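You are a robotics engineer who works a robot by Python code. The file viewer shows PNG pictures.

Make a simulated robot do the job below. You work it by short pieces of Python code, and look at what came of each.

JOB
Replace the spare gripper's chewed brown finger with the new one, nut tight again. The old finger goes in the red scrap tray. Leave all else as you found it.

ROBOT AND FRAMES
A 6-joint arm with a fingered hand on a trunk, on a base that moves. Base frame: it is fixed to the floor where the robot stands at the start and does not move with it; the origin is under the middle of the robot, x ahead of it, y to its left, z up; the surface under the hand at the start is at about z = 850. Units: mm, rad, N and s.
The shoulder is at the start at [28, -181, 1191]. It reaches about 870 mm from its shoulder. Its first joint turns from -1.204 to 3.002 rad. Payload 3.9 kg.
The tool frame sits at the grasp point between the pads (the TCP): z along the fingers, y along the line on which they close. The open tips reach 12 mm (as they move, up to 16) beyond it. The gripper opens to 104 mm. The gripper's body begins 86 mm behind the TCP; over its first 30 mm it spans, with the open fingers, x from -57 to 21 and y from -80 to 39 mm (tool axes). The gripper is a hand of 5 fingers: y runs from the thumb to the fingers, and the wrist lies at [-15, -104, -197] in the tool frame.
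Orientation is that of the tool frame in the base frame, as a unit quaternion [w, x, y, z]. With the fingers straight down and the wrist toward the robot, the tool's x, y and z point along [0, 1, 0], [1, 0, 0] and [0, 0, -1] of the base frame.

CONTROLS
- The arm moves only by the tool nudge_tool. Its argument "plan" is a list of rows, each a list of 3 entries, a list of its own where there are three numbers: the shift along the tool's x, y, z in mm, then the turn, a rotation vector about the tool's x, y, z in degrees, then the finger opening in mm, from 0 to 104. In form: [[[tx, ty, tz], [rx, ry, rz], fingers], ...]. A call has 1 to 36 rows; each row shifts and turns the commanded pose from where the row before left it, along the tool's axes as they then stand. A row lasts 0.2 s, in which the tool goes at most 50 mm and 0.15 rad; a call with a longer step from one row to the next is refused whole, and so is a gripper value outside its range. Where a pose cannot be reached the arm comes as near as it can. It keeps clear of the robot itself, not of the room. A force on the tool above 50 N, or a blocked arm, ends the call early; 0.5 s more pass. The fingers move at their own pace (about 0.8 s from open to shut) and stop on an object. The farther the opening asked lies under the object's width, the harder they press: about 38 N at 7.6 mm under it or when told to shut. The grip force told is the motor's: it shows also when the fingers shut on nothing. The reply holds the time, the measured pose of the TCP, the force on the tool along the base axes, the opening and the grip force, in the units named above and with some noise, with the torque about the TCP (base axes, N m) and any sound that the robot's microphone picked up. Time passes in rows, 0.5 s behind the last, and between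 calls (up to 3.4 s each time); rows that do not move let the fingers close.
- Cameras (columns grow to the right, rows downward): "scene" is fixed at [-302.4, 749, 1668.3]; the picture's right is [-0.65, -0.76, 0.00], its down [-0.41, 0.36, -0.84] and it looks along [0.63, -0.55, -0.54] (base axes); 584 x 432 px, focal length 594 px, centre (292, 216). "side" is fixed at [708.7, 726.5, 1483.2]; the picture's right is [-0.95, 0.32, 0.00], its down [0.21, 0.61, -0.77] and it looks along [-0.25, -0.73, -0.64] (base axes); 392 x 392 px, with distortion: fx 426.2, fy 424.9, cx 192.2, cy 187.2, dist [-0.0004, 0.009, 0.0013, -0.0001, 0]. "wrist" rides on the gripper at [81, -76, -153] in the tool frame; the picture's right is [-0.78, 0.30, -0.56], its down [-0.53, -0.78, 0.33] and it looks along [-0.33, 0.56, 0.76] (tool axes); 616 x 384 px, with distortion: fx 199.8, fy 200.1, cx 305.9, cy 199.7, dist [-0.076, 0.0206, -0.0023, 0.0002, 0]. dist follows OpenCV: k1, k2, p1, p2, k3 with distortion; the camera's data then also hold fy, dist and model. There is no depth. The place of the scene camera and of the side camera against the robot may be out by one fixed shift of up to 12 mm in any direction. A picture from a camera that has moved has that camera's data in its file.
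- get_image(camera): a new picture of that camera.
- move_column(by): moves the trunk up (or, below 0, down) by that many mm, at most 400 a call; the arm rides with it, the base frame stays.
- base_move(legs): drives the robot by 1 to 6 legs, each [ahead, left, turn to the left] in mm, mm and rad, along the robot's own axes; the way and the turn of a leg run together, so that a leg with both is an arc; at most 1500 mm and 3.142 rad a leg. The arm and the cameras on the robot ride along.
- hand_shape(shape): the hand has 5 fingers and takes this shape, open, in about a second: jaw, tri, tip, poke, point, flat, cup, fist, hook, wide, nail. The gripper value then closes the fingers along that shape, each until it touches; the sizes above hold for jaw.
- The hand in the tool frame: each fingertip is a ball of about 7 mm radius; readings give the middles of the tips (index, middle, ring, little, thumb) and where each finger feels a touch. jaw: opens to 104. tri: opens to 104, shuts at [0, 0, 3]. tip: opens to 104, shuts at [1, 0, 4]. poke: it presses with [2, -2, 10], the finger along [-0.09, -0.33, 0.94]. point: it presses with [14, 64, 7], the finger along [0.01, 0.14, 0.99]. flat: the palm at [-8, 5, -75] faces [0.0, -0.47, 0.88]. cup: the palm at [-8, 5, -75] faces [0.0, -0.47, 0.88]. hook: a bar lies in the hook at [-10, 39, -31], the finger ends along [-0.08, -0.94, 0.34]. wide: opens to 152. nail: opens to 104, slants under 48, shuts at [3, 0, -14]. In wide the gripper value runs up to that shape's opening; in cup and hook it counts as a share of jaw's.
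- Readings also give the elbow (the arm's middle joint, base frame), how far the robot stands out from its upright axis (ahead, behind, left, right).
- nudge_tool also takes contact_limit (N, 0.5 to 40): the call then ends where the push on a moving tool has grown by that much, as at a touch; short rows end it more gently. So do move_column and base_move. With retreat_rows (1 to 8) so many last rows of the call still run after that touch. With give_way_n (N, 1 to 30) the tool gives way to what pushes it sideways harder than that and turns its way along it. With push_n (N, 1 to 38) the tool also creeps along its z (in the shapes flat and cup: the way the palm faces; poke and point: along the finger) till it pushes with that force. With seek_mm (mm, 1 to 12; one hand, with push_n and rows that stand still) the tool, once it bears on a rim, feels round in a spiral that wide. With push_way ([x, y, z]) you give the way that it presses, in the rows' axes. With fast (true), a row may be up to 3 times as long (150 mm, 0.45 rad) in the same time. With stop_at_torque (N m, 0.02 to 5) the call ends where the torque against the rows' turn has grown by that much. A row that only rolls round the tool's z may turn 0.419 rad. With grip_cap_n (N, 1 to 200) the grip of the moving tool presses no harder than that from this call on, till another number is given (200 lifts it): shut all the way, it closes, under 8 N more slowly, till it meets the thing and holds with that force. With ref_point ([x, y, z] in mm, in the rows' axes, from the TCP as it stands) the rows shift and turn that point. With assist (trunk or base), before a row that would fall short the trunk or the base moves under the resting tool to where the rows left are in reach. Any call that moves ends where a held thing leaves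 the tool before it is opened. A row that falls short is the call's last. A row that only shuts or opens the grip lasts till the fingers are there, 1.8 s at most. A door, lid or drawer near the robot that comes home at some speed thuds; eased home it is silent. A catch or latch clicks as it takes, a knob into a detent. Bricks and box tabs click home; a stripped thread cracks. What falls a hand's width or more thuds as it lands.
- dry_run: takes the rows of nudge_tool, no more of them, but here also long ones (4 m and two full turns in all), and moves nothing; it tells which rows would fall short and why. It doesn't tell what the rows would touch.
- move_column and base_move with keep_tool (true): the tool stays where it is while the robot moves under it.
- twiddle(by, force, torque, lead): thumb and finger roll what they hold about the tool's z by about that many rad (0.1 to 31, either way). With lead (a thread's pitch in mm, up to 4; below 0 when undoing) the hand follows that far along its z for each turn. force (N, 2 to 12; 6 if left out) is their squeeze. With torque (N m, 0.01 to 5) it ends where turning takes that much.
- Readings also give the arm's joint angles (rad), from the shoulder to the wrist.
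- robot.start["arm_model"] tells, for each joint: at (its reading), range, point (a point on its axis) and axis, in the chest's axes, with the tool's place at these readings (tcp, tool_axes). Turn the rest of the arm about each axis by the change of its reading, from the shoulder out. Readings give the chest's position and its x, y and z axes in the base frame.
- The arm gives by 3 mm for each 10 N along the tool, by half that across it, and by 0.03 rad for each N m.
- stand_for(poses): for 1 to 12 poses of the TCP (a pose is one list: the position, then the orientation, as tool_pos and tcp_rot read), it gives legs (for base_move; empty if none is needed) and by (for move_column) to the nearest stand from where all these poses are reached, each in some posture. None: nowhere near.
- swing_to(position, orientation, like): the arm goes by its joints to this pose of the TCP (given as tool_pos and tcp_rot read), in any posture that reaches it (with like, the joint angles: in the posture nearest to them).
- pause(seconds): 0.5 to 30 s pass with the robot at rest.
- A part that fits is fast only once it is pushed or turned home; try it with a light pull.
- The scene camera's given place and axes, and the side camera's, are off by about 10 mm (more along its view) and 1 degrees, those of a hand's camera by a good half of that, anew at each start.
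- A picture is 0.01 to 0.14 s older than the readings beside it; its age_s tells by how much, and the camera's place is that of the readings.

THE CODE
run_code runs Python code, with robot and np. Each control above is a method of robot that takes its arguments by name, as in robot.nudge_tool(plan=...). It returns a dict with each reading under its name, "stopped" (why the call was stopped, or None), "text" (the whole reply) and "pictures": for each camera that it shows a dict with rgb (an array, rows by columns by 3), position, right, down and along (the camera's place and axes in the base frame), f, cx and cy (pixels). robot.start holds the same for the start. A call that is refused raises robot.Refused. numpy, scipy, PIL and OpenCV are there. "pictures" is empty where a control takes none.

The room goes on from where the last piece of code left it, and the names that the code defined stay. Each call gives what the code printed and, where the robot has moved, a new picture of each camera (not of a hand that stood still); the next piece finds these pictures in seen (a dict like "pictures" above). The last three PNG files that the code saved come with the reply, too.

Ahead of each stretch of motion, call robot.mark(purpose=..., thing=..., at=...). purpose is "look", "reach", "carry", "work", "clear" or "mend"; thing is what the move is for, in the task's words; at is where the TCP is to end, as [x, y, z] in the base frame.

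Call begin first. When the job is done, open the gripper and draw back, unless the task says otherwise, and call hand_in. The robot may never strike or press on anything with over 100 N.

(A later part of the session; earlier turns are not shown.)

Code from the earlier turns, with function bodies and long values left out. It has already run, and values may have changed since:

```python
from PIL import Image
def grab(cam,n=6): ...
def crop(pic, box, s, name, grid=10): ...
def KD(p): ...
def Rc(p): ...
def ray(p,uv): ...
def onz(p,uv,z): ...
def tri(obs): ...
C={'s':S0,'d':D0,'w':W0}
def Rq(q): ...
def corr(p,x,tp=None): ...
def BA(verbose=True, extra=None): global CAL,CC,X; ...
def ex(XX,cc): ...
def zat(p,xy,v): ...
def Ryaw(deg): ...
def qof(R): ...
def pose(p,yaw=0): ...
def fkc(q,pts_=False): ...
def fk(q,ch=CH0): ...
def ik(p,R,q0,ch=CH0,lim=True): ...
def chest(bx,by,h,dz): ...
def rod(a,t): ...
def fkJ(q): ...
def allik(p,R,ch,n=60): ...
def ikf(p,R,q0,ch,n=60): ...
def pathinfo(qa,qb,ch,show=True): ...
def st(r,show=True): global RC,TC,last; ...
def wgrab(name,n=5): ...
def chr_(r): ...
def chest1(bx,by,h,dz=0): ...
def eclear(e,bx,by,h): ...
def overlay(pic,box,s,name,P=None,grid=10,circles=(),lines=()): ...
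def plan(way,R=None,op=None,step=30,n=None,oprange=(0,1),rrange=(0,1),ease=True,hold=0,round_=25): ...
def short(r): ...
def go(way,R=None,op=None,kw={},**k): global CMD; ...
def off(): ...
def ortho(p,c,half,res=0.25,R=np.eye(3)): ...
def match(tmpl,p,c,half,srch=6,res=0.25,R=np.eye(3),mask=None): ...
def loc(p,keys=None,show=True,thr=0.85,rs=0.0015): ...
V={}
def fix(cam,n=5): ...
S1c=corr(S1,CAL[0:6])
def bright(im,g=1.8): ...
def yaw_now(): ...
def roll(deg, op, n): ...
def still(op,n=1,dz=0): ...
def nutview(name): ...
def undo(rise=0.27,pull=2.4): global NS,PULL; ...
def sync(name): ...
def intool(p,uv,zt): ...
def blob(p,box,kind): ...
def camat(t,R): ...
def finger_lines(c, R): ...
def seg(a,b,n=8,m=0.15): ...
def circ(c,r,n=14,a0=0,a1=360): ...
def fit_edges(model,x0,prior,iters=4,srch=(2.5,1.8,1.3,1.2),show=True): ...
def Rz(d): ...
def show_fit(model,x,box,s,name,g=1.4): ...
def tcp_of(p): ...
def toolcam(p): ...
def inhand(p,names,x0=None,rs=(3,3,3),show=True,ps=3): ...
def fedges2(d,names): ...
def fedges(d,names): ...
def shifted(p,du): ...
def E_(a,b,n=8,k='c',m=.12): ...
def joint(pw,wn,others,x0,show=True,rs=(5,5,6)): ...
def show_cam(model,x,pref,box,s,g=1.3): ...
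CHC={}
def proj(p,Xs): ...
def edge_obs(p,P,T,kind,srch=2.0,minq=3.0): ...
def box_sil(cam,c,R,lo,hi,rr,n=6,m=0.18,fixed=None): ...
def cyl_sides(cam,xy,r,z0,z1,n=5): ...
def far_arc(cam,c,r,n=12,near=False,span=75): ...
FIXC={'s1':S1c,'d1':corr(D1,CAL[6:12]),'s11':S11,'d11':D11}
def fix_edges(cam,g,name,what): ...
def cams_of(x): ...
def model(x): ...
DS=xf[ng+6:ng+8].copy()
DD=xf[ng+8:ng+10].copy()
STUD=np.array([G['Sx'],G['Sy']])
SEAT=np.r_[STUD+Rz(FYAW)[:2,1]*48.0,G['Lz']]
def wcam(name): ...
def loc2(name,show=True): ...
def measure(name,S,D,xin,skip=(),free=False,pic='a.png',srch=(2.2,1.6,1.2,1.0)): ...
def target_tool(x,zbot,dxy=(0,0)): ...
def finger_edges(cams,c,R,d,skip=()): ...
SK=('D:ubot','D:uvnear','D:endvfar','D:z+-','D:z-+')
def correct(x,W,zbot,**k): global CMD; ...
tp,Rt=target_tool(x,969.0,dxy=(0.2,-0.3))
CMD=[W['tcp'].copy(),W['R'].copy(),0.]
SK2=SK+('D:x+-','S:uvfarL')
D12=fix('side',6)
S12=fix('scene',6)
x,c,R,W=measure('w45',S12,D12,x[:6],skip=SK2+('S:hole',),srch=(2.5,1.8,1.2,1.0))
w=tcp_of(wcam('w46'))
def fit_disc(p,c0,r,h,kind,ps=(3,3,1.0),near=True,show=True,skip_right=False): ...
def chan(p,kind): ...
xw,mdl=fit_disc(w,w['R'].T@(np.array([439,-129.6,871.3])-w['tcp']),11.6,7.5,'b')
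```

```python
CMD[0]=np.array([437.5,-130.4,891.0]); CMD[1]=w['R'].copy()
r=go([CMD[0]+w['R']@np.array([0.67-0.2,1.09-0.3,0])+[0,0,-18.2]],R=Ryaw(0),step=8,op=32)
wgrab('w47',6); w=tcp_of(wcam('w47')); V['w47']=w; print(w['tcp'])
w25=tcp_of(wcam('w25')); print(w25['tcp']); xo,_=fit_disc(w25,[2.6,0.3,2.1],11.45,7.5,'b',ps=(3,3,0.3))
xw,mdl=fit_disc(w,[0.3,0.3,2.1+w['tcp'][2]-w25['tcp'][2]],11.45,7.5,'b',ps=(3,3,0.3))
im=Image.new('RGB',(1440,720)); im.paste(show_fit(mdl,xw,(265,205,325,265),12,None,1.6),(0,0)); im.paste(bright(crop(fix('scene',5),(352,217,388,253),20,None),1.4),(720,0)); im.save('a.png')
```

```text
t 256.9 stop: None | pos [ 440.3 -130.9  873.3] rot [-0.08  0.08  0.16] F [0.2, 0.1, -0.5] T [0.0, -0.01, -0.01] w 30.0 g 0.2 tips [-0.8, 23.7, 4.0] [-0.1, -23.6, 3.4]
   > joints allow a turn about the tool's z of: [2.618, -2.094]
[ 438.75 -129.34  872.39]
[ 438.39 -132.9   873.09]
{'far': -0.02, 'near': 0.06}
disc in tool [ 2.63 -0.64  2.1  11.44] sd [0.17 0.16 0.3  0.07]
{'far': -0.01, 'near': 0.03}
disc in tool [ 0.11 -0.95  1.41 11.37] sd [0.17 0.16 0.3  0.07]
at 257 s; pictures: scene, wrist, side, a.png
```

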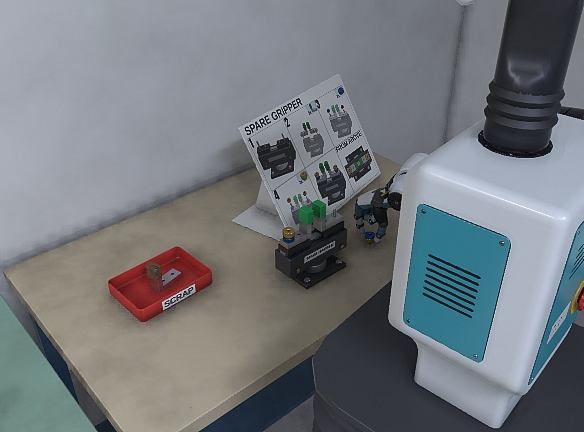

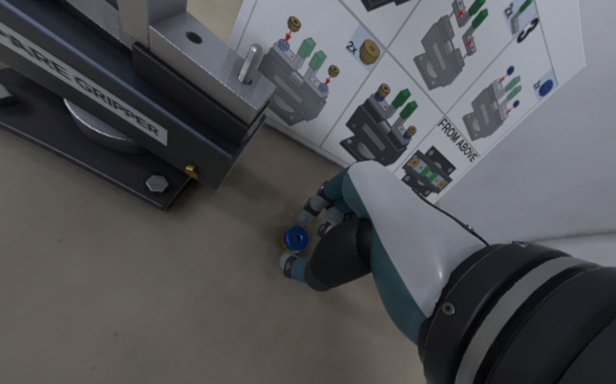

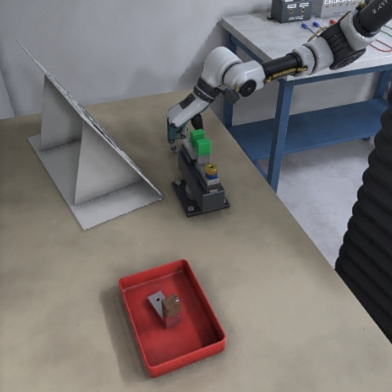

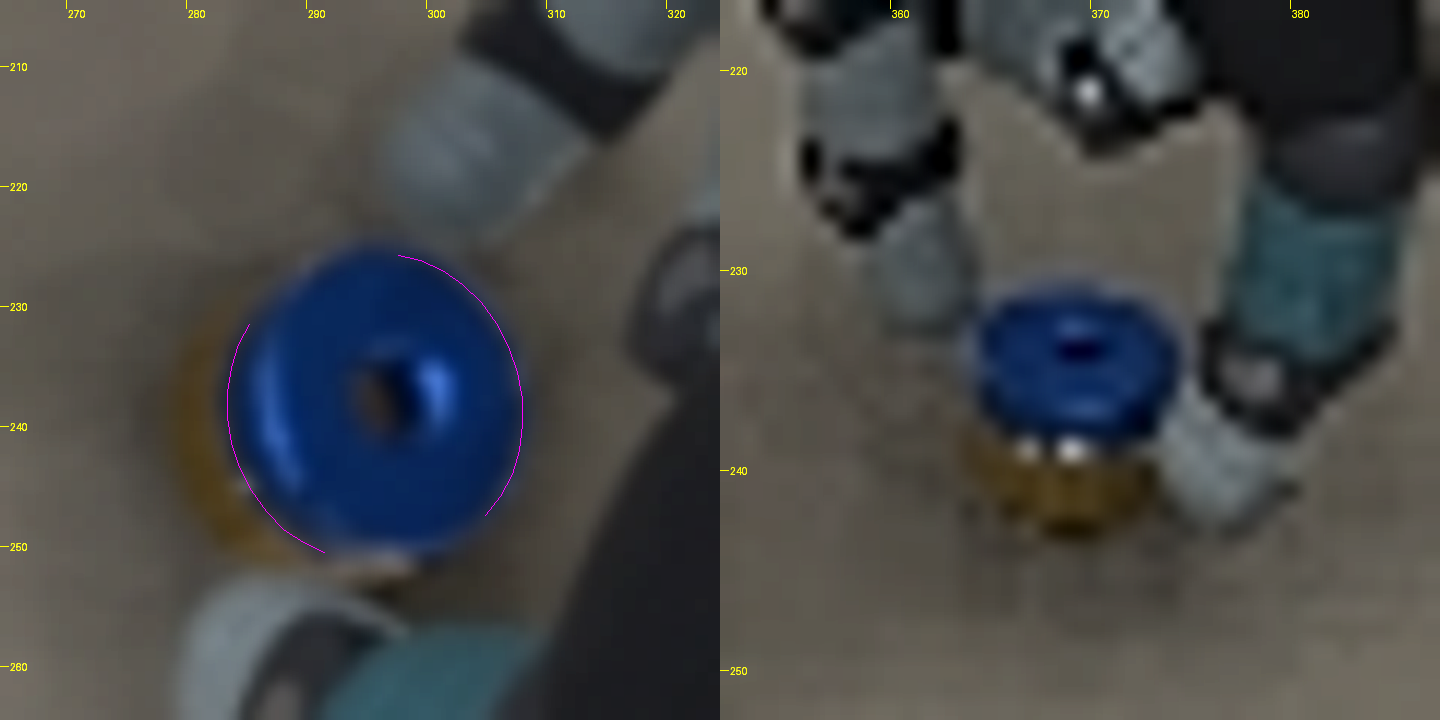

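```python
r=go([CMD[0]],op=14,oprange=None,n=1,hold=2,kw=dict(grip_cap_n=10))
ok=last.get('touch') and last['touch'][0] is not None and last['touch'][4] is not None
if ok:
    robot.mark(purpose='carry',thing='blue washer',at=[457.9,-29.5,965])
    CMD[0]=np.array([439.0,-130.0,872.7])
    r=go([[439,-130,900],[441,-120,1003],[STUD[0]+0.5,STUD[1]-0.3,1003],[STUD[0]+0.5,STUD[1]-0.3,987]],step=28,round_=40)
wgrab('w48',6); W=loc2('w48')
xw,mdl=fit_disc(W,xw[:3],11.45,7.5,'b',ps=(3,3,0.3))
print('washer - stud',(W['tcp']+W['R']@xw[:3])[:2]-STUD)
im=Image.new('RGB',(1440,720)); im.paste(show_fit(mdl,xw,(265,205,325,265),12,None,1.6),(0,0)); im.paste(bright(crop(fix('scene',5),(316,190,352,226),20,None),1.4),(720,0)); im.save('a.png')
```

```text
t 258.4 stop: None | pos [ 440.4 -131.   873.4] rot [-0.08  0.08  0.16] F [0.7, 0.8, -0.2] T [0.04, 0.0, -0.02] w 18.6 g 9.8 tips [1.0, 16.1, 4.5] [1.0, -17.8, 3.1]
   > mean force: [-0.05, 0.05, 0.02]
   > touch: [[0.1, 11.3, 4.7], -, -, -, [2.0, -12.3, 3.5]]
   > joints allow a turn about the tool's z of: [2.618, -2.094]
t 261.3 stop: None | pos [458.7 -30.2 986.6] rot [0.16 0.32 0.  ] F [0.0, -0.5, 0.1] T [0.0, -0.03, 0.0] w 18.4 g 10.2 tips [1.0, 16.1, 4.5] [1.0, -17.8, 3.1]
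   > touch: [[0.4, 10.8, 4.2], -, -, -, [2.1, -11.8, 3.0]]
   > joints allow a turn about the tool's z of: [1.571, -1.745]
tcp [459.28 -29.72 988.52] rot [0.06 0.2  0.09] corr [ 0.19 -0.71  0.69  0.02 -0.01 -0.02] sd [0.25 0.2  0.26]
{'far': 0.03, 'near': 0.01}
disc in tool [ 0.32 -0.64  1.42 11.32] sd [0.17 0.21 0.3  0.09]
washer - stud [ 1.06 -0.11]
at 261 s; pictures: scene, wrist, side, a.png
```

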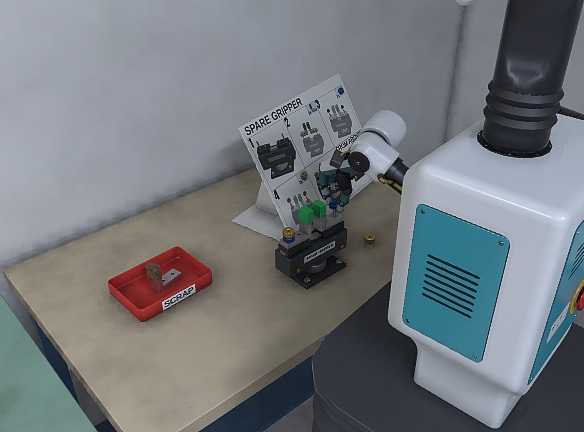

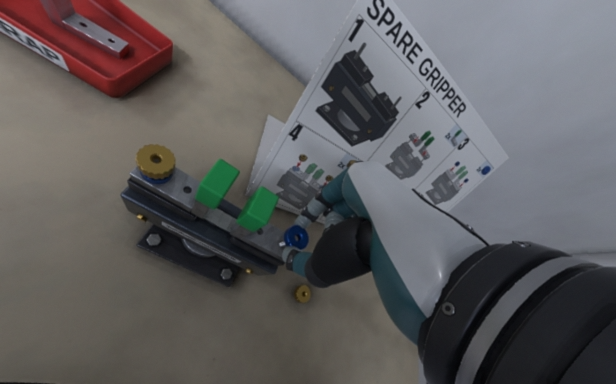

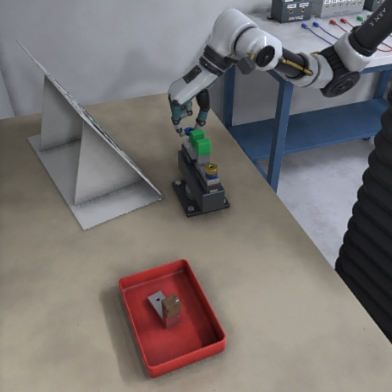

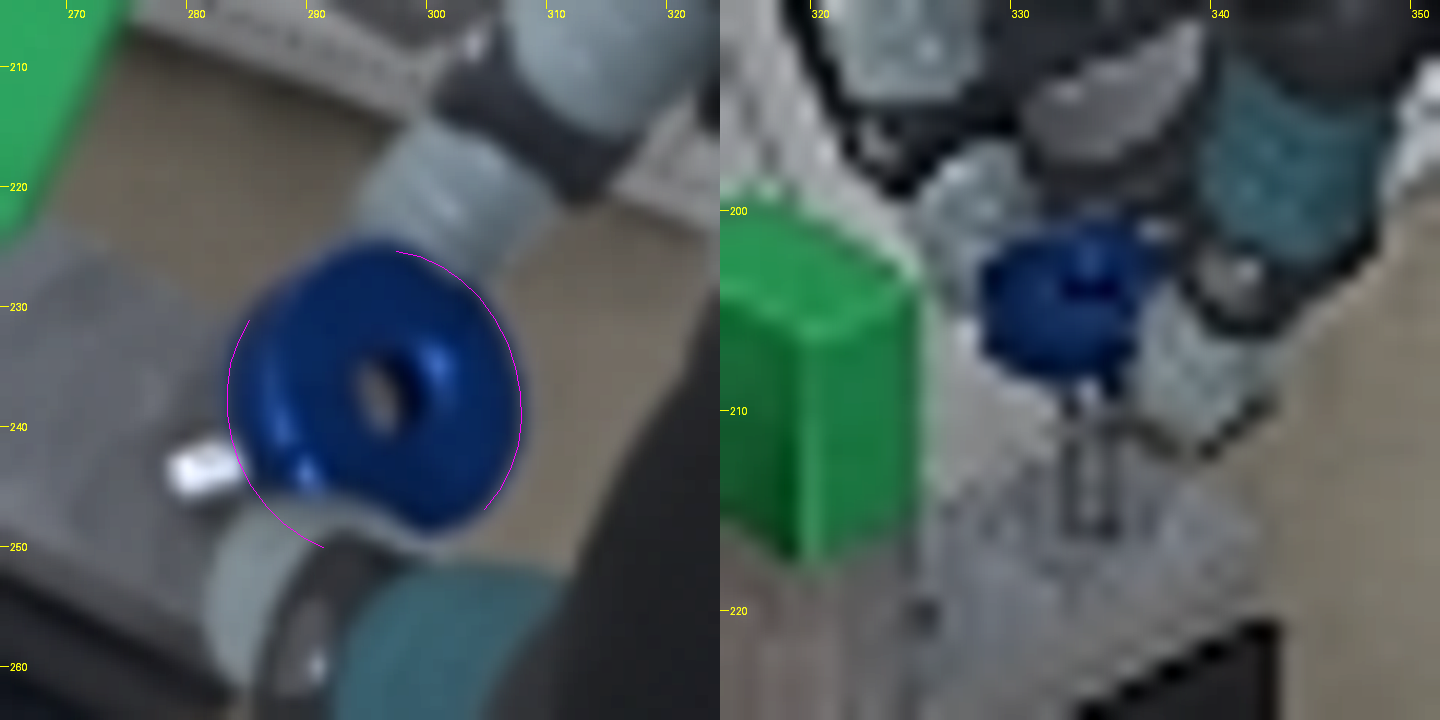

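```python
CMD[0]=W['tcp'].copy(); CMD[1]=W['R'].copy()
t0=np.r_[STUD-(Ryaw(0)@xw[:3])[:2]+[0.1,0.2],984.0]
r=go([t0,np.r_[t0[:2],963.0]],R=Ryaw(0),step=2.6,ease=False,round_=1,rrange=(0,0.2),hold=2,kw=dict(contact_limit=2.0))
wgrab('w49',6); W=loc2('w49')
xw2,mdl=fit_disc(W,xw[:3],11.45,7.5,'b',ps=(3,3,0.3))
print('washer',(W['tcp']+W['R']@xw2[:3]))
im=Image.new('RGB',(1440,720)); im.paste(show_fit(mdl,xw2,(265,205,325,265),12,None,1.6),(0,0)); im.paste(bright(crop(fix('scene',5),(316,195,352,231),20,None),1.4),(720,0)); im.save('a.png')
```

```text
t 264.0 stop: stopped in row 11: the force on the tool changed by as much as was asked; the commanded pose now lies on the row's line, as far along as the tool got | pos [459.5 -29.4 964.8] rot [-0.08 -0.08 -0.49] F [0.2, -0.7, 0.8] T [0.0, -0.02, -0.01] w 20.0 g 10.0 tips [0.8, 15.4, 3.9] [1.0, -17.8, 3.1]
   > touch: [[0.4, 11.2, 3.3], -, -, -, [1.2, -10.9, 3.1]]
   > joints allow a turn about the tool's z of: [1.745, -1.745]
   > stopped in row 11: the force on the tool changed by as much as was asked; the commanded pose now lies on the row's line, as far along as the tool got
tcp [458.47 -28.99 965.33] rot [-0.16 -0.15 -0.5 ] corr [ 0.05  0.29  0.01 -0.01  0.02  0.04] sd [0.23 0.17 0.21]
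{'far': 0.1, 'near': -0.08}
disc in tool [-0.92  0.52  1.44 10.33] sd [0.23 0.26 0.3  0.11]
washer [458.99 -29.92 963.89]
at 264 s; pictures: scene, wrist, side, a.png
```

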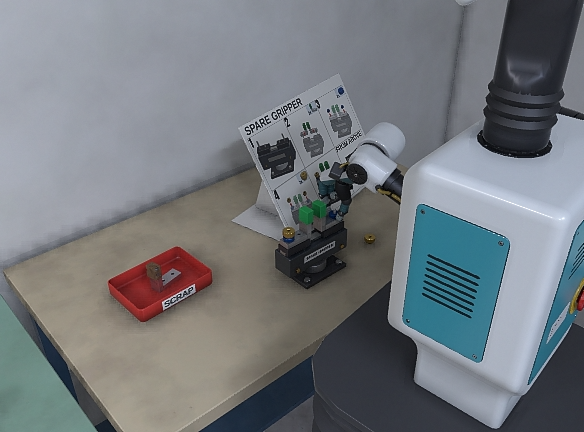

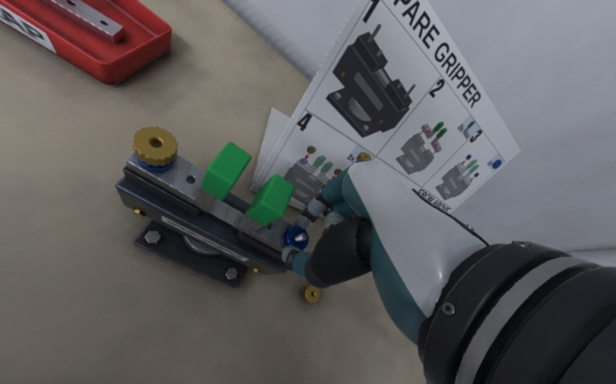

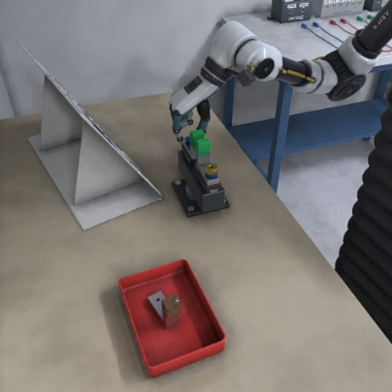

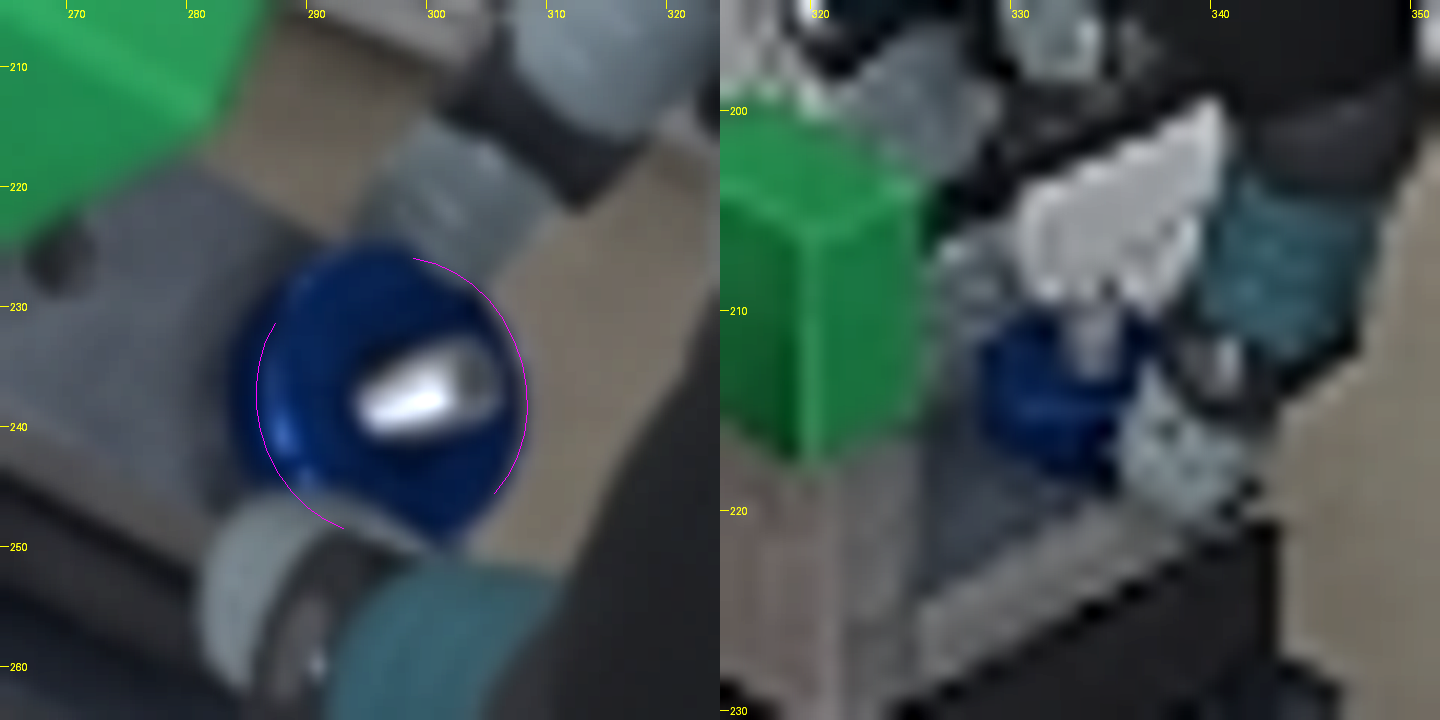

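```python
CMD=[W['tcp'].copy(),W['R'].copy(),14.]
robot.mark(purpose='clear',thing='blue washer',at=[458,-29,1000])
r=go([CMD[0]],op=35,oprange=None,n=1)
robot.mark(purpose='reach',thing='nut',at=[439,-130,862])
r=go([CMD[0]+[0,0,40],[440,-122,995],[439,-130.2,880]],R=Ryaw(0),step=32,round_=28)
wgrab('w50',6); w=tcp_of(wcam('w50')); V['w50']=w; print(w['tcp'])
w18=tcp_of(wcam('w18')); print(w18['tcp']); xo,m0=fit_disc(w18,[-0.6,-0.8,-1.0],12.45,10.5,'y',ps=(3,3,0.3))
w16=tcp_of(wcam('w16')); xo2,m1=fit_disc(w16,[0,0,-1.0],12.45,10.5,'y',ps=(3,3,0.3))
xn,mdl=fit_disc(w,w['R'].T@(np.array([439,-130.4,863.7])-w['tcp']),12.45,10.5,'y',ps=(3,3,0.5))
im=Image.new('RGB',(1440,720)); im.paste(show_fit(mdl,xn,(260,208,320,268),12,None,1.6),(0,0)); im.paste(show_fit(m0,xo,(265,205,325,265),12,None,1.6),(720,0)); im.save('a.png')
```

```text
t 265.4 stop: None | pos [459.8 -29.2 964.8] rot [-0.08 -0.08 -0.49] F [0.2, 0.0, 0.0] T [0.02, -0.01, 0.0] w 35.3 g 0.2 tips [-0.4, 24.8, 3.8] [-0.4, -24.6, 2.8]
   > mean force: [0.0, -0.13, 0.11]
   > joints allow a turn about the tool's z of: [1.745, -1.745]
t 268.1 stop: None | pos [ 440.4 -130.6  880.2] rot [-0.08 -0.08  0.08] F [0.0, 0.4, 0.6] T [0.01, 0.0, 0.0] w 35.6 g 0.1 tips [-0.4, 24.8, 3.8] [-0.4, -24.6, 2.8]
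   > joints allow a turn about the tool's z of: [2.443, -2.269]
[ 441.23 -130.11  880.21]
[ 439.38 -130.39  862.99]
{'far': 0.02, 'near': 0.04}
disc in tool [-1.03 -0.01 -0.97 12.05] sd [0.18 0.17 0.3  0.07]
{'far': -0.04, 'near': 0.04}
disc in tool [-0.68  0.32 -0.97 11.84] sd [0.19 0.21 0.3  0.09]
{'far': 0.01, 'near': 0.12}
disc in tool [-1.86 -0.43 16.55 11.96] sd [0.25 0.24 0.5  0.09]
at 268 s; pictures: scene, wrist, side, a.png
```

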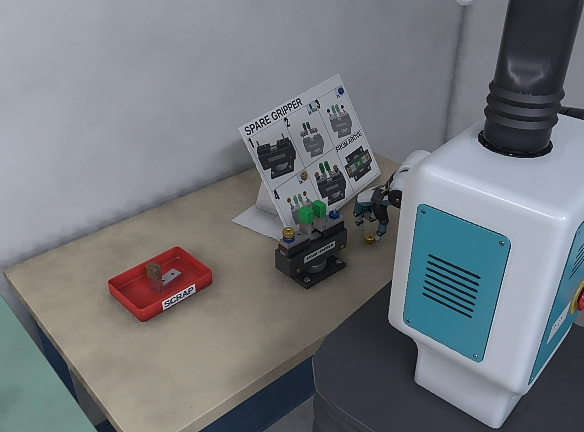

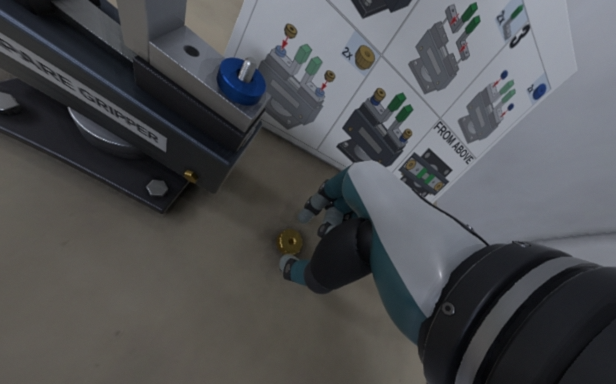

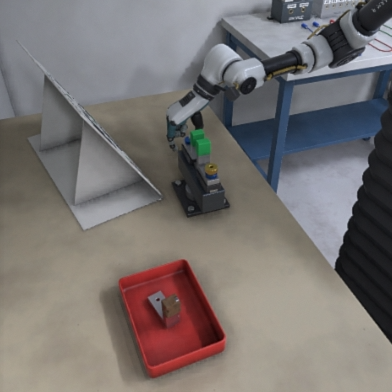

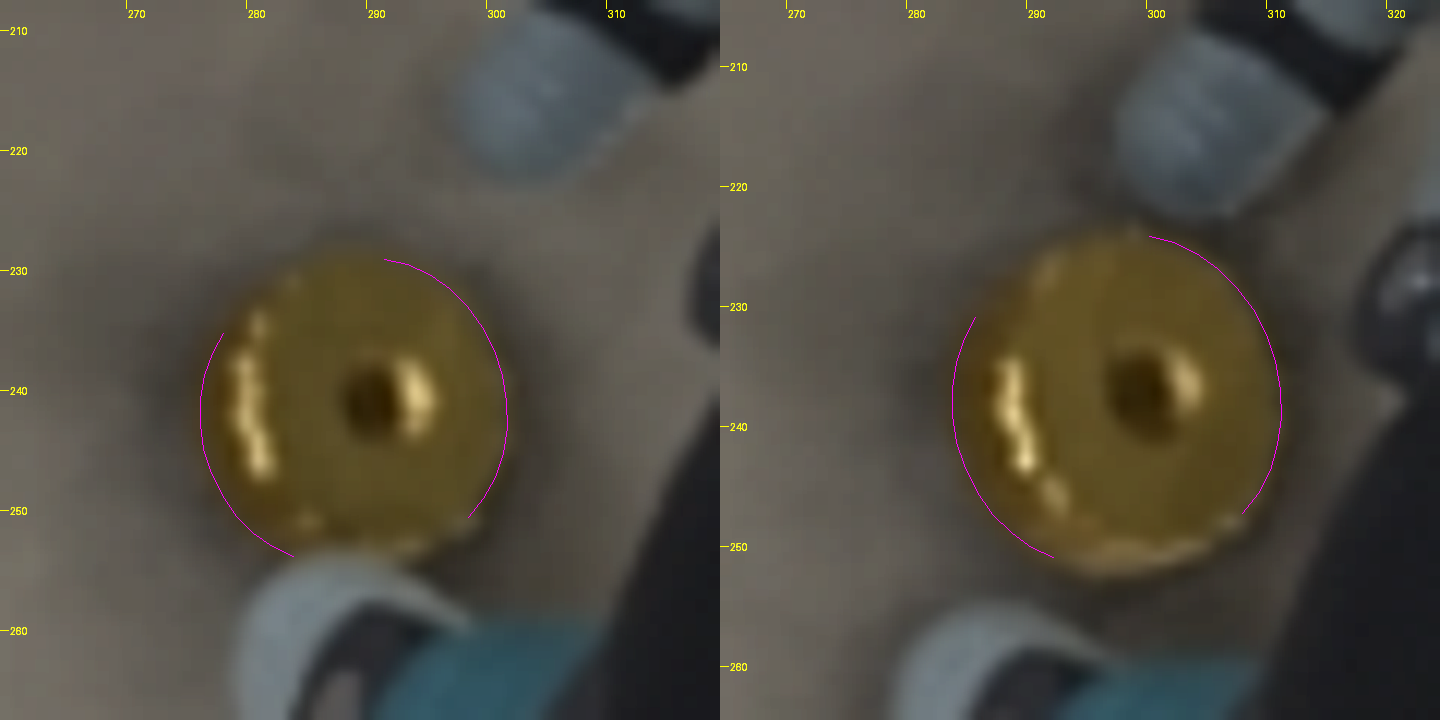

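```python
CMD=[w['tcp'].copy(),w['R'].copy(),35.]
r=go([CMD[0]+w['R']@np.array([-1.7,-0.65,17.7])],R=Ryaw(0),step=8,op=33)
wgrab('w51',6); w=tcp_of(wcam('w51')); V['w51']=w; print(w['tcp'])
xn,mdl=fit_disc(w,[0,0.2,-1.2],12.05,10.5,'y',ps=(3,3,0.5))
d=xn[:2]-[-0.1,0.2]; print(d)
if np.abs(d).max()<0.9:
    r=go([CMD[0]],op=14,oprange=None,n=1,hold=2,kw=dict(grip_cap_n=12))
    wgrab('w52',6); w=tcp_of(wcam('w52')); V['w52']=w
    xn,mdl=fit_disc(w,xn[:3],11.9,10.5,'y',ps=(3,3,0.5))
show_fit(mdl,xn,(265,205,325,265),12,'a.png',1.6)
```

```text
t 269.4 stop: None | pos [ 437.8 -131.3  862.7] rot [-0.08 -0.08  0.08] F [-1.0, -1.1, 0.3] T [0.0, 0.01, -0.02] w 34.7 g 0.0 tips [0.0, 23.9, 4.2] [-0.4, -24.6, 2.8]
   > touch: [[3.2, 26.6, 12.0], -, -, -, -]
   > joints allow a turn about the tool's z of: [2.967, -1.92]
[ 438.63 -131.64  862.19]
{'far': -0.01, 'near': -0.01}
disc in tool [-0.33  0.51 -1.12 11.89] sd [0.27 0.27 0.5  0.1 ]
[-0.23  0.31]
t 270.7 stop: None | pos [ 439.5 -133.3  862.1] rot [0.32 0.32 0.08] F [0.0, -0.7, 0.1] T [-0.01, 0.01, -0.02] w 22.3 g 12.0 tips [0.4, 17.2, 3.1] [0.2, -18.0, 2.6]
   > mean force: [-0.08, 0.03, 0.59]
   > touch: [[-0.3, 13.2, 4.0], -, -, -, [1.0, -11.7, 2.7]]
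   > joints allow a turn about the tool's z of: [2.967, -1.92]
{'far': 0.01, 'near': 0.05}
disc in tool [-0.5   0.33 -1.11 11.94] sd [0.26 0.26 0.49 0.09]
at 271 s; pictures: scene, wrist, side, a.png
```

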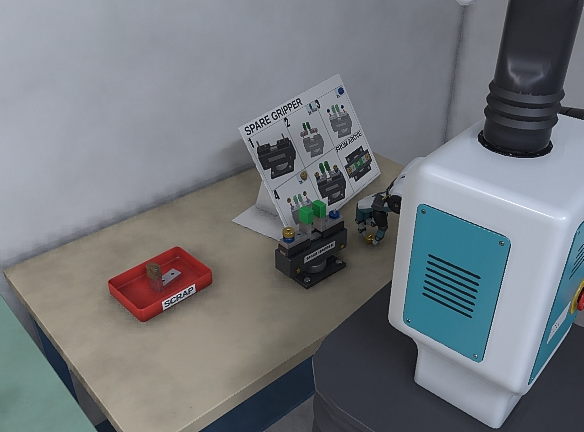

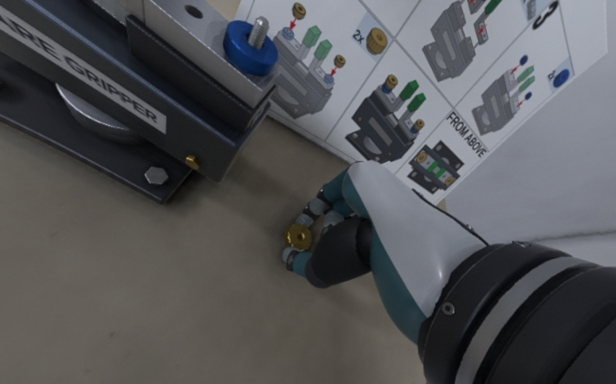

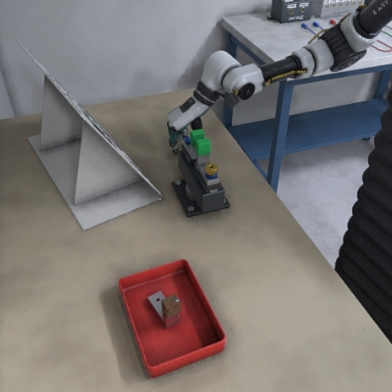

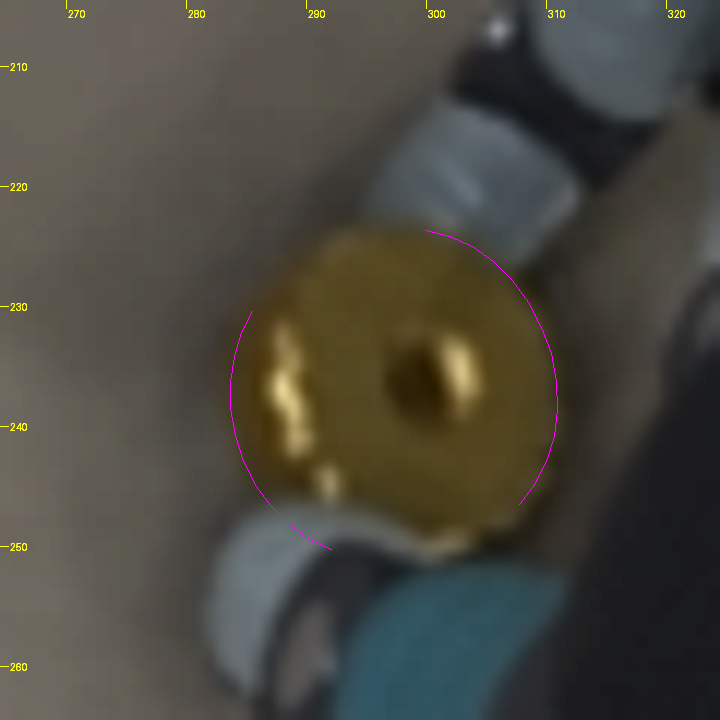

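```python
robot.mark(purpose='carry',thing='nut',at=[457.5,-29.3,981])
CMD=[np.array([438.9,-132.0,862.2]),Ryaw(0),14.]
r=go([[438.9,-132,892],[441,-120,1005],[STUD[0]-0.3,STUD[1],1005],[STUD[0]-0.3,STUD[1],989.5]],step=28,round_=40)
def nut_world(name,S,D,zt,pic='a.png',zs=1.0):
    W=loc2(name); cs=shifted(S,DS); cd=shifted(D,DD)
    def model(x):
        c=x[:3]; return [(W,*far_arc(W,c,x[3],14,span=70),'y','W:far'),(W,*far_arc(W,c-[0,0,x[4]],x[3],12,near=True,span=50),'y','W:near'),
                         (cs,*far_arc(cs,c,x[3],10,span=60),'y','S:far'),(cs,*far_arc(cs,c-[0,0,x[4]],x[3],10,near=True,span=45),'y','S:near')]
    x0=np.r_[W['tcp']+W['R']@np.array([-0.2,0,zt]),12.2,10.0]
    x,sd,O=fit_edges(model,x0,lambda x:(x-x0)/np.r_[3,3,zs,0.3,0.5],show=False)
    print('nut top - stud',x[:2]-STUD,'z',round(x[2],2),'r,h',x[3:],'in tool',W['R'].T@(x[:3]-W['tcp']),'sd',sd[:3])
    if pic:
        im=Image.new('RGB',(1440,720)); im.paste(show_cam(model,x,'W:',(265,205,325,265),12,1.6),(0,0)); im.paste(show_cam(model,x,'S:',(319,191,349,221),24,1.4),(720,0)); im.save(pic)
    return x,W
print('reference, tight nut:'); xr,_=nut_world('w5',S1c,FIXC['d1'],-2.2,pic='b.png')
wgrab('w53',6); S13=fix('scene',6); D13=fix('side',4)
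xq,W=nut_world('w53',S13,D13,-1.5)
```

```text
t 273.7 stop: None | pos [457.  -29.3 989.8] rot [0.32 0.32 0.16] F [0.0, -0.4, -0.3] T [-0.01, -0.02, -0.02] w 22.3 g 12.2 tips [0.4, 17.2, 3.1] [0.2, -18.0, 2.6]
   > touch: [[0.0, 13.2, 2.8], -, -, -, [0.5, -12.5, 2.7]]
   > joints allow a turn about the tool's z of: [1.571, -1.745]
reference, tight nut:
tcp [456.74 -29.45 976.09] rot [ 0.02 -0.08 -0.02] corr [-0.64 -0.78  0.7  -0.04  0.05  0.03] sd [0.27 0.2  0.23]
nut top - stud [ 0.25 -0.63] z 977.84 r,h [12.07 11.25] in tool [-0.47  1.09 -1.75] sd [0.22 0.21 0.42]
tcp [456.94 -30.01 989.68] rot [0.19 0.22 0.09] corr [-1.02 -0.43 -0.96 -0.    0.02 -0.01] sd [0.26 0.19 0.25]
nut top - stud [ 0.16 -1.3 ] z 989.99 r,h [11.87 11.28] in tool [-0.58  0.8  -0.32] sd [0.22 0.22 0.45]
at 274 s; pictures: scene, wrist, side, b.png, a.png
```

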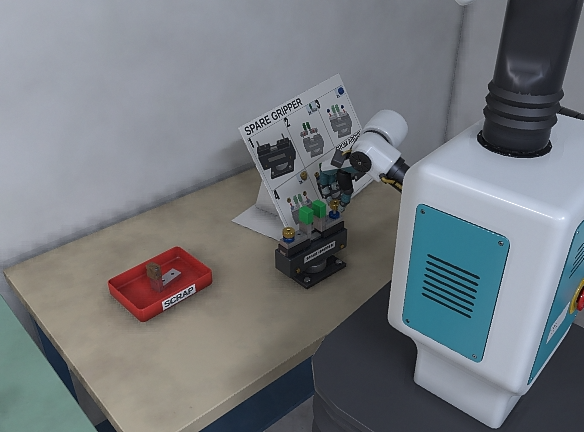

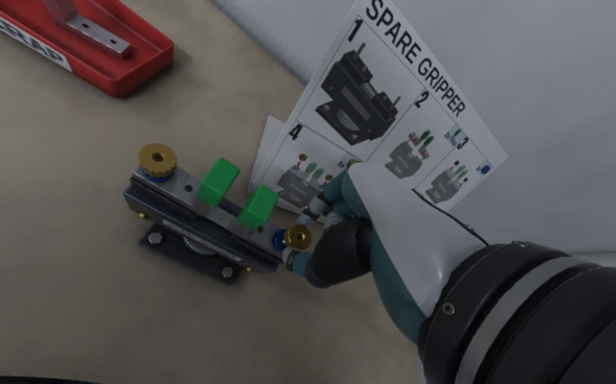

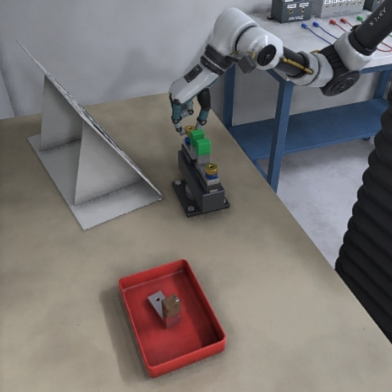

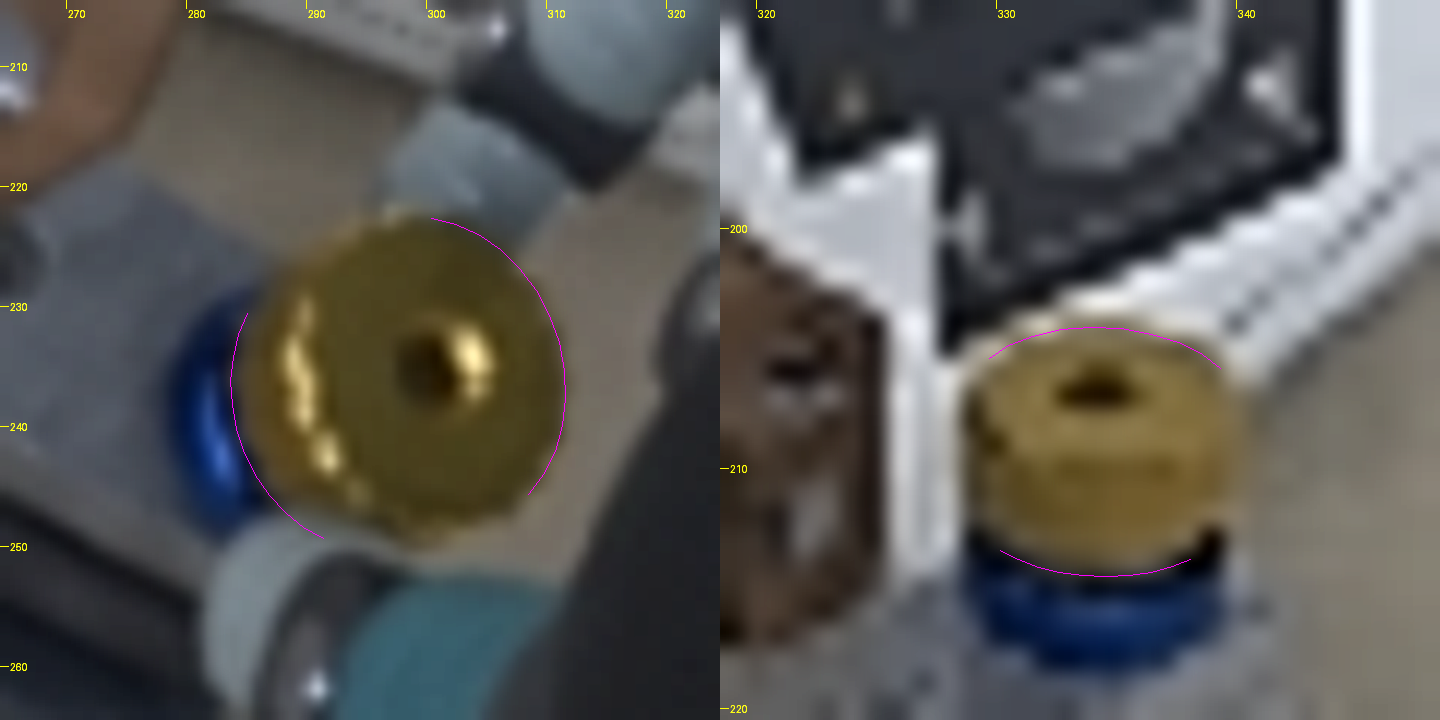

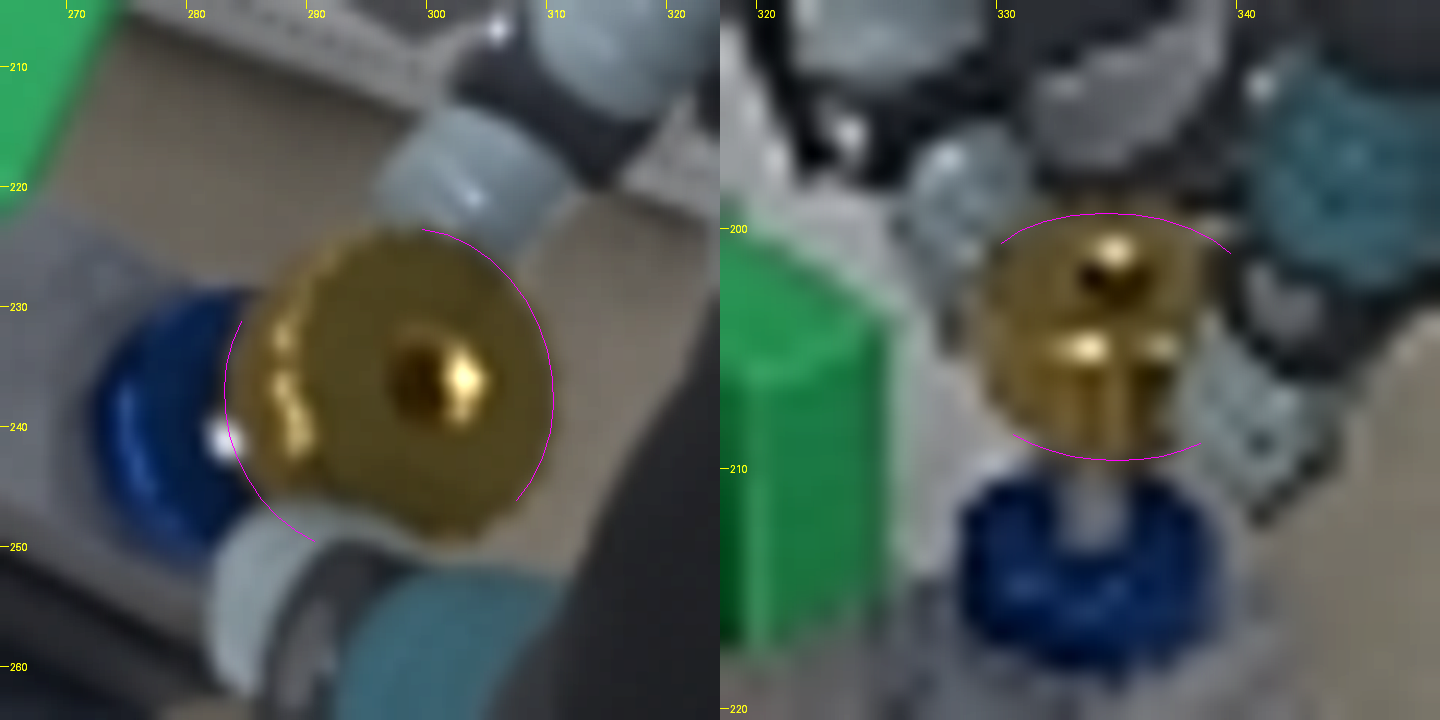

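```python
CMD=[W['tcp'].copy(),W['R'].copy(),14.]
p1=CMD[0]+[0.05,0.55,-1.3]
r=go([p1,p1+[0,0,-9]],R=Ryaw(0),n=8,ease=False,round_=0.5,rrange=(0,0.2),hold=2,kw=dict(contact_limit=3.0))
wgrab('w54',6); S13=fix('scene',6)
xq,W=nut_world('w54',S13,D13,-0.8)
```

```text
t 275.9 stop: stopped in row 9: the force on the tool changed by as much as was asked; the commanded pose now lies on the row's line, as far along as the tool got | pos [457.9 -29.7 981.9] rot [ 0.08 -0.08  0.08] F [-1.5, 0.5, 0.7] T [0.02, 0.03, -0.02] w 22.0 g 11.8 tips [0.4, 17.2, 3.1] [0.2, -18.0, 2.6]
   > touch: [[-0.2, 13.8, 3.4], -, -, -, [0.5, -12.9, 2.8]]
   > joints allow a turn about the tool's z of: [1.571, -1.745]
   > stopped in row 9: the force on the tool changed by as much as was asked; the commanded pose now lies on the row's line, as far along as the tool got
tcp [457.17 -29.19 982.16] rot [-0.08 -0.09  0.12] corr [ 0.06  0.27  0.63  0.05 -0.02 -0.04] sd [0.26 0.21 0.26]
nut top - stud [ 0.51 -0.9 ] z 981.47 r,h [12.18 11.98] in tool [-1.    0.91  0.69] sd [0.28 0.26 0.53]
at 276 s; pictures: scene, wrist, side, a.png
```

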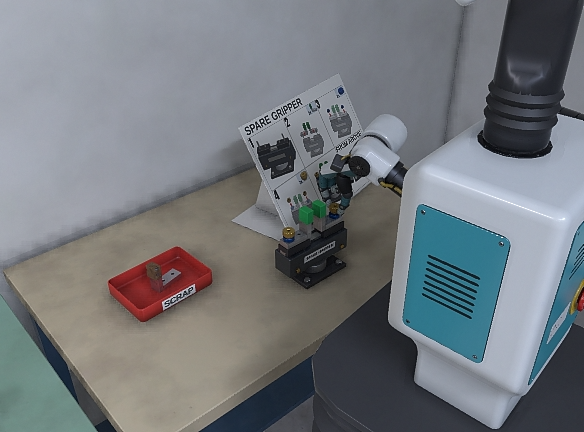

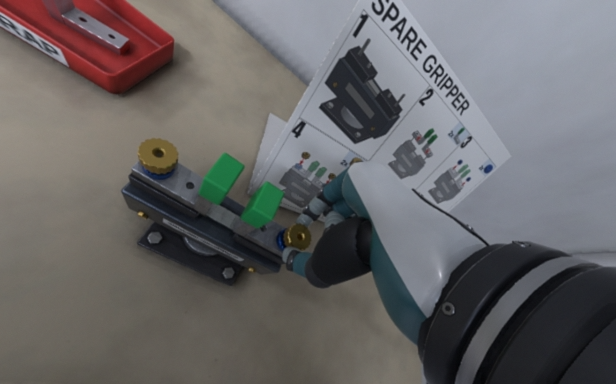

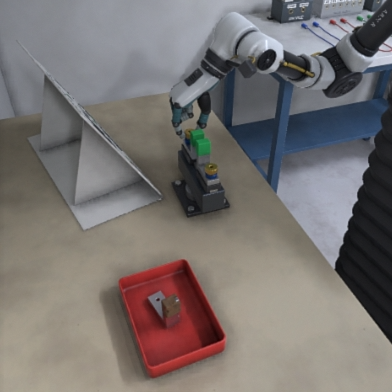

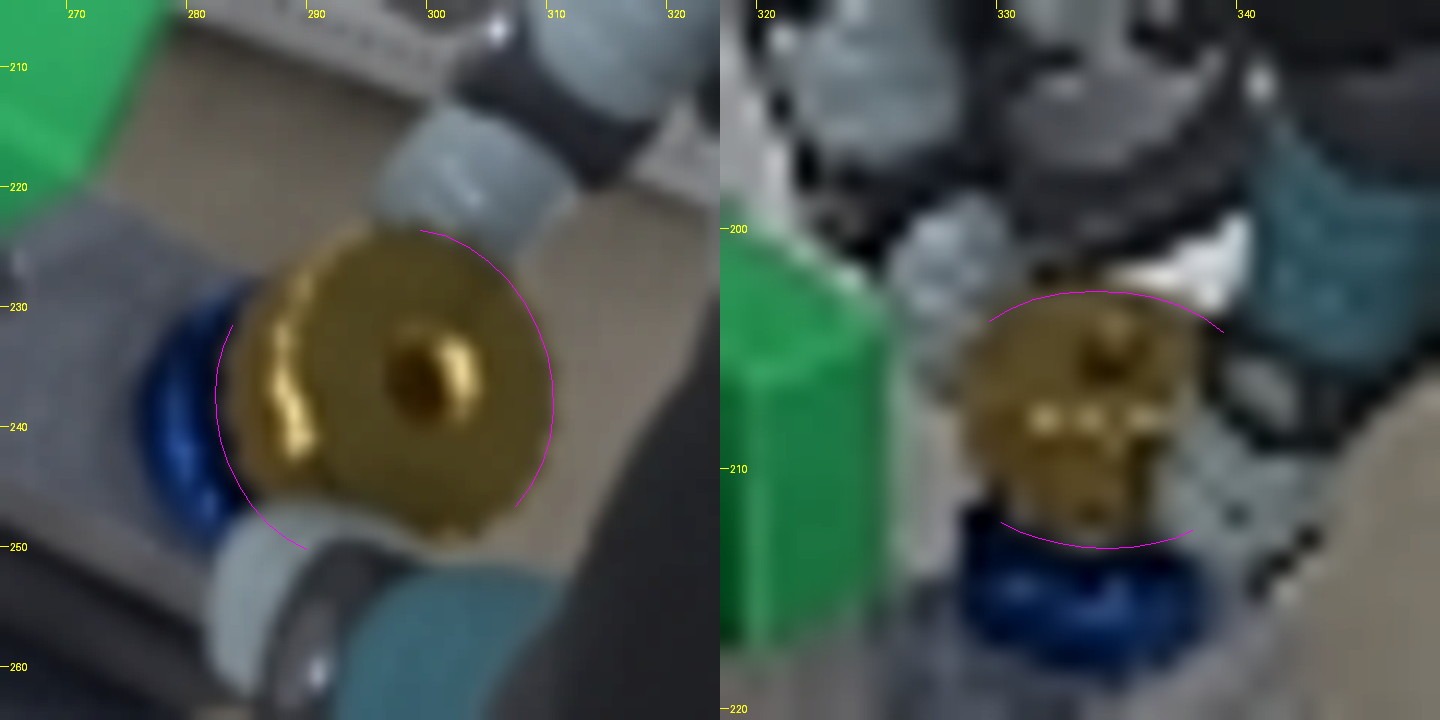

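```python
robot.mark(purpose='work',thing='nut',at=[457.5,-29.3,977])
NT=0
def rep(r,tag=''):
    ex_=[l for l in r['text'].split('\n') if any(k in l for k in('sound','leant','short','heard','stop','click','crack'))]
    print(tag,'t',r['time'],TC,'yaw',round(yaw_now(),1),'mF',r.get('mean force'),'T',r['ft_torque'],'w',r['width'],'g',r['grip_force'],r.get('touch'),ex_)
rows=still(14,1,dz=-1.3)+roll(-48,14,5)+still(14,3)
r=st(robot.nudge_tool(plan=rows,grip_cap_n=12,stop_at_torque=0.15),False); rep(r,'start'); PRESS=1.3
def doup(lead=0.27,press=1.3,lim=0.15,n=7):
    global NT,PRESS
    rows=[[[0,0,-(PRESS-lead)],[0,0,0],31]]+still(31,1)+roll(96,31,6)+still(31,1)+still(14,1)+still(14,1,dz=-press)+roll(-96,14,n)+still(14,3)
    r=st(robot.nudge_tool(plan=rows,grip_cap_n=12,stop_at_torque=lim),False); NT+=1; PRESS=press; rep(r,str(NT)); return r
if not r['stopped']:
    r=doup(lead=0.13)
if not r['stopped']:
    r=st(robot.nudge_tool(plan=still(14,4,dz=3.8)),False); rep(r,'pull'); PRESS=-2.5
wgrab('w55',5); S13=fix('scene',5)
im=Image.new('RGB',(1440,720)); im.paste(bright(crop(C['w55'],(265,205,325,265),12,None),1.6),(0,0)); im.paste(bright(crop(fix('side',5),(174,118,204,148),24,None),1.3),(720,0)); im.save('a.png')
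```

```text
start t 277.8 [458.8 -27.8 981.4] yaw -48.1 mF [-1.89, 1.28, 1.73] T [0.01, 0.0, 0.01] w 21.8 g 13.0 [[0.1, 12.9, 4.4], None, None, None, [0.5, -12.3, 3.1]] []
1 t 283.1 [457.8 -30.4 980.5] yaw -47.8 mF [-1.73, -1.02, 1.93] T [0.02, -0.02, 0.04] w 21.0 g 11.7 [[1.1, 11.9, 4.1], None, None, None, [0.0, -13.6, 3.4]] []
pull t 284.0 [456.8 -30.  982.7] yaw -47.8 mF [-2.09, -1.43, -3.16] T [-0.01, 0.01, 0.03] w 20.9 g 12.1 [[0.8, 11.7, 4.2], None, None, None, [0.0, -13.0, 3.3]] []
at 284 s; pictures: scene, wrist, side, a.png
```

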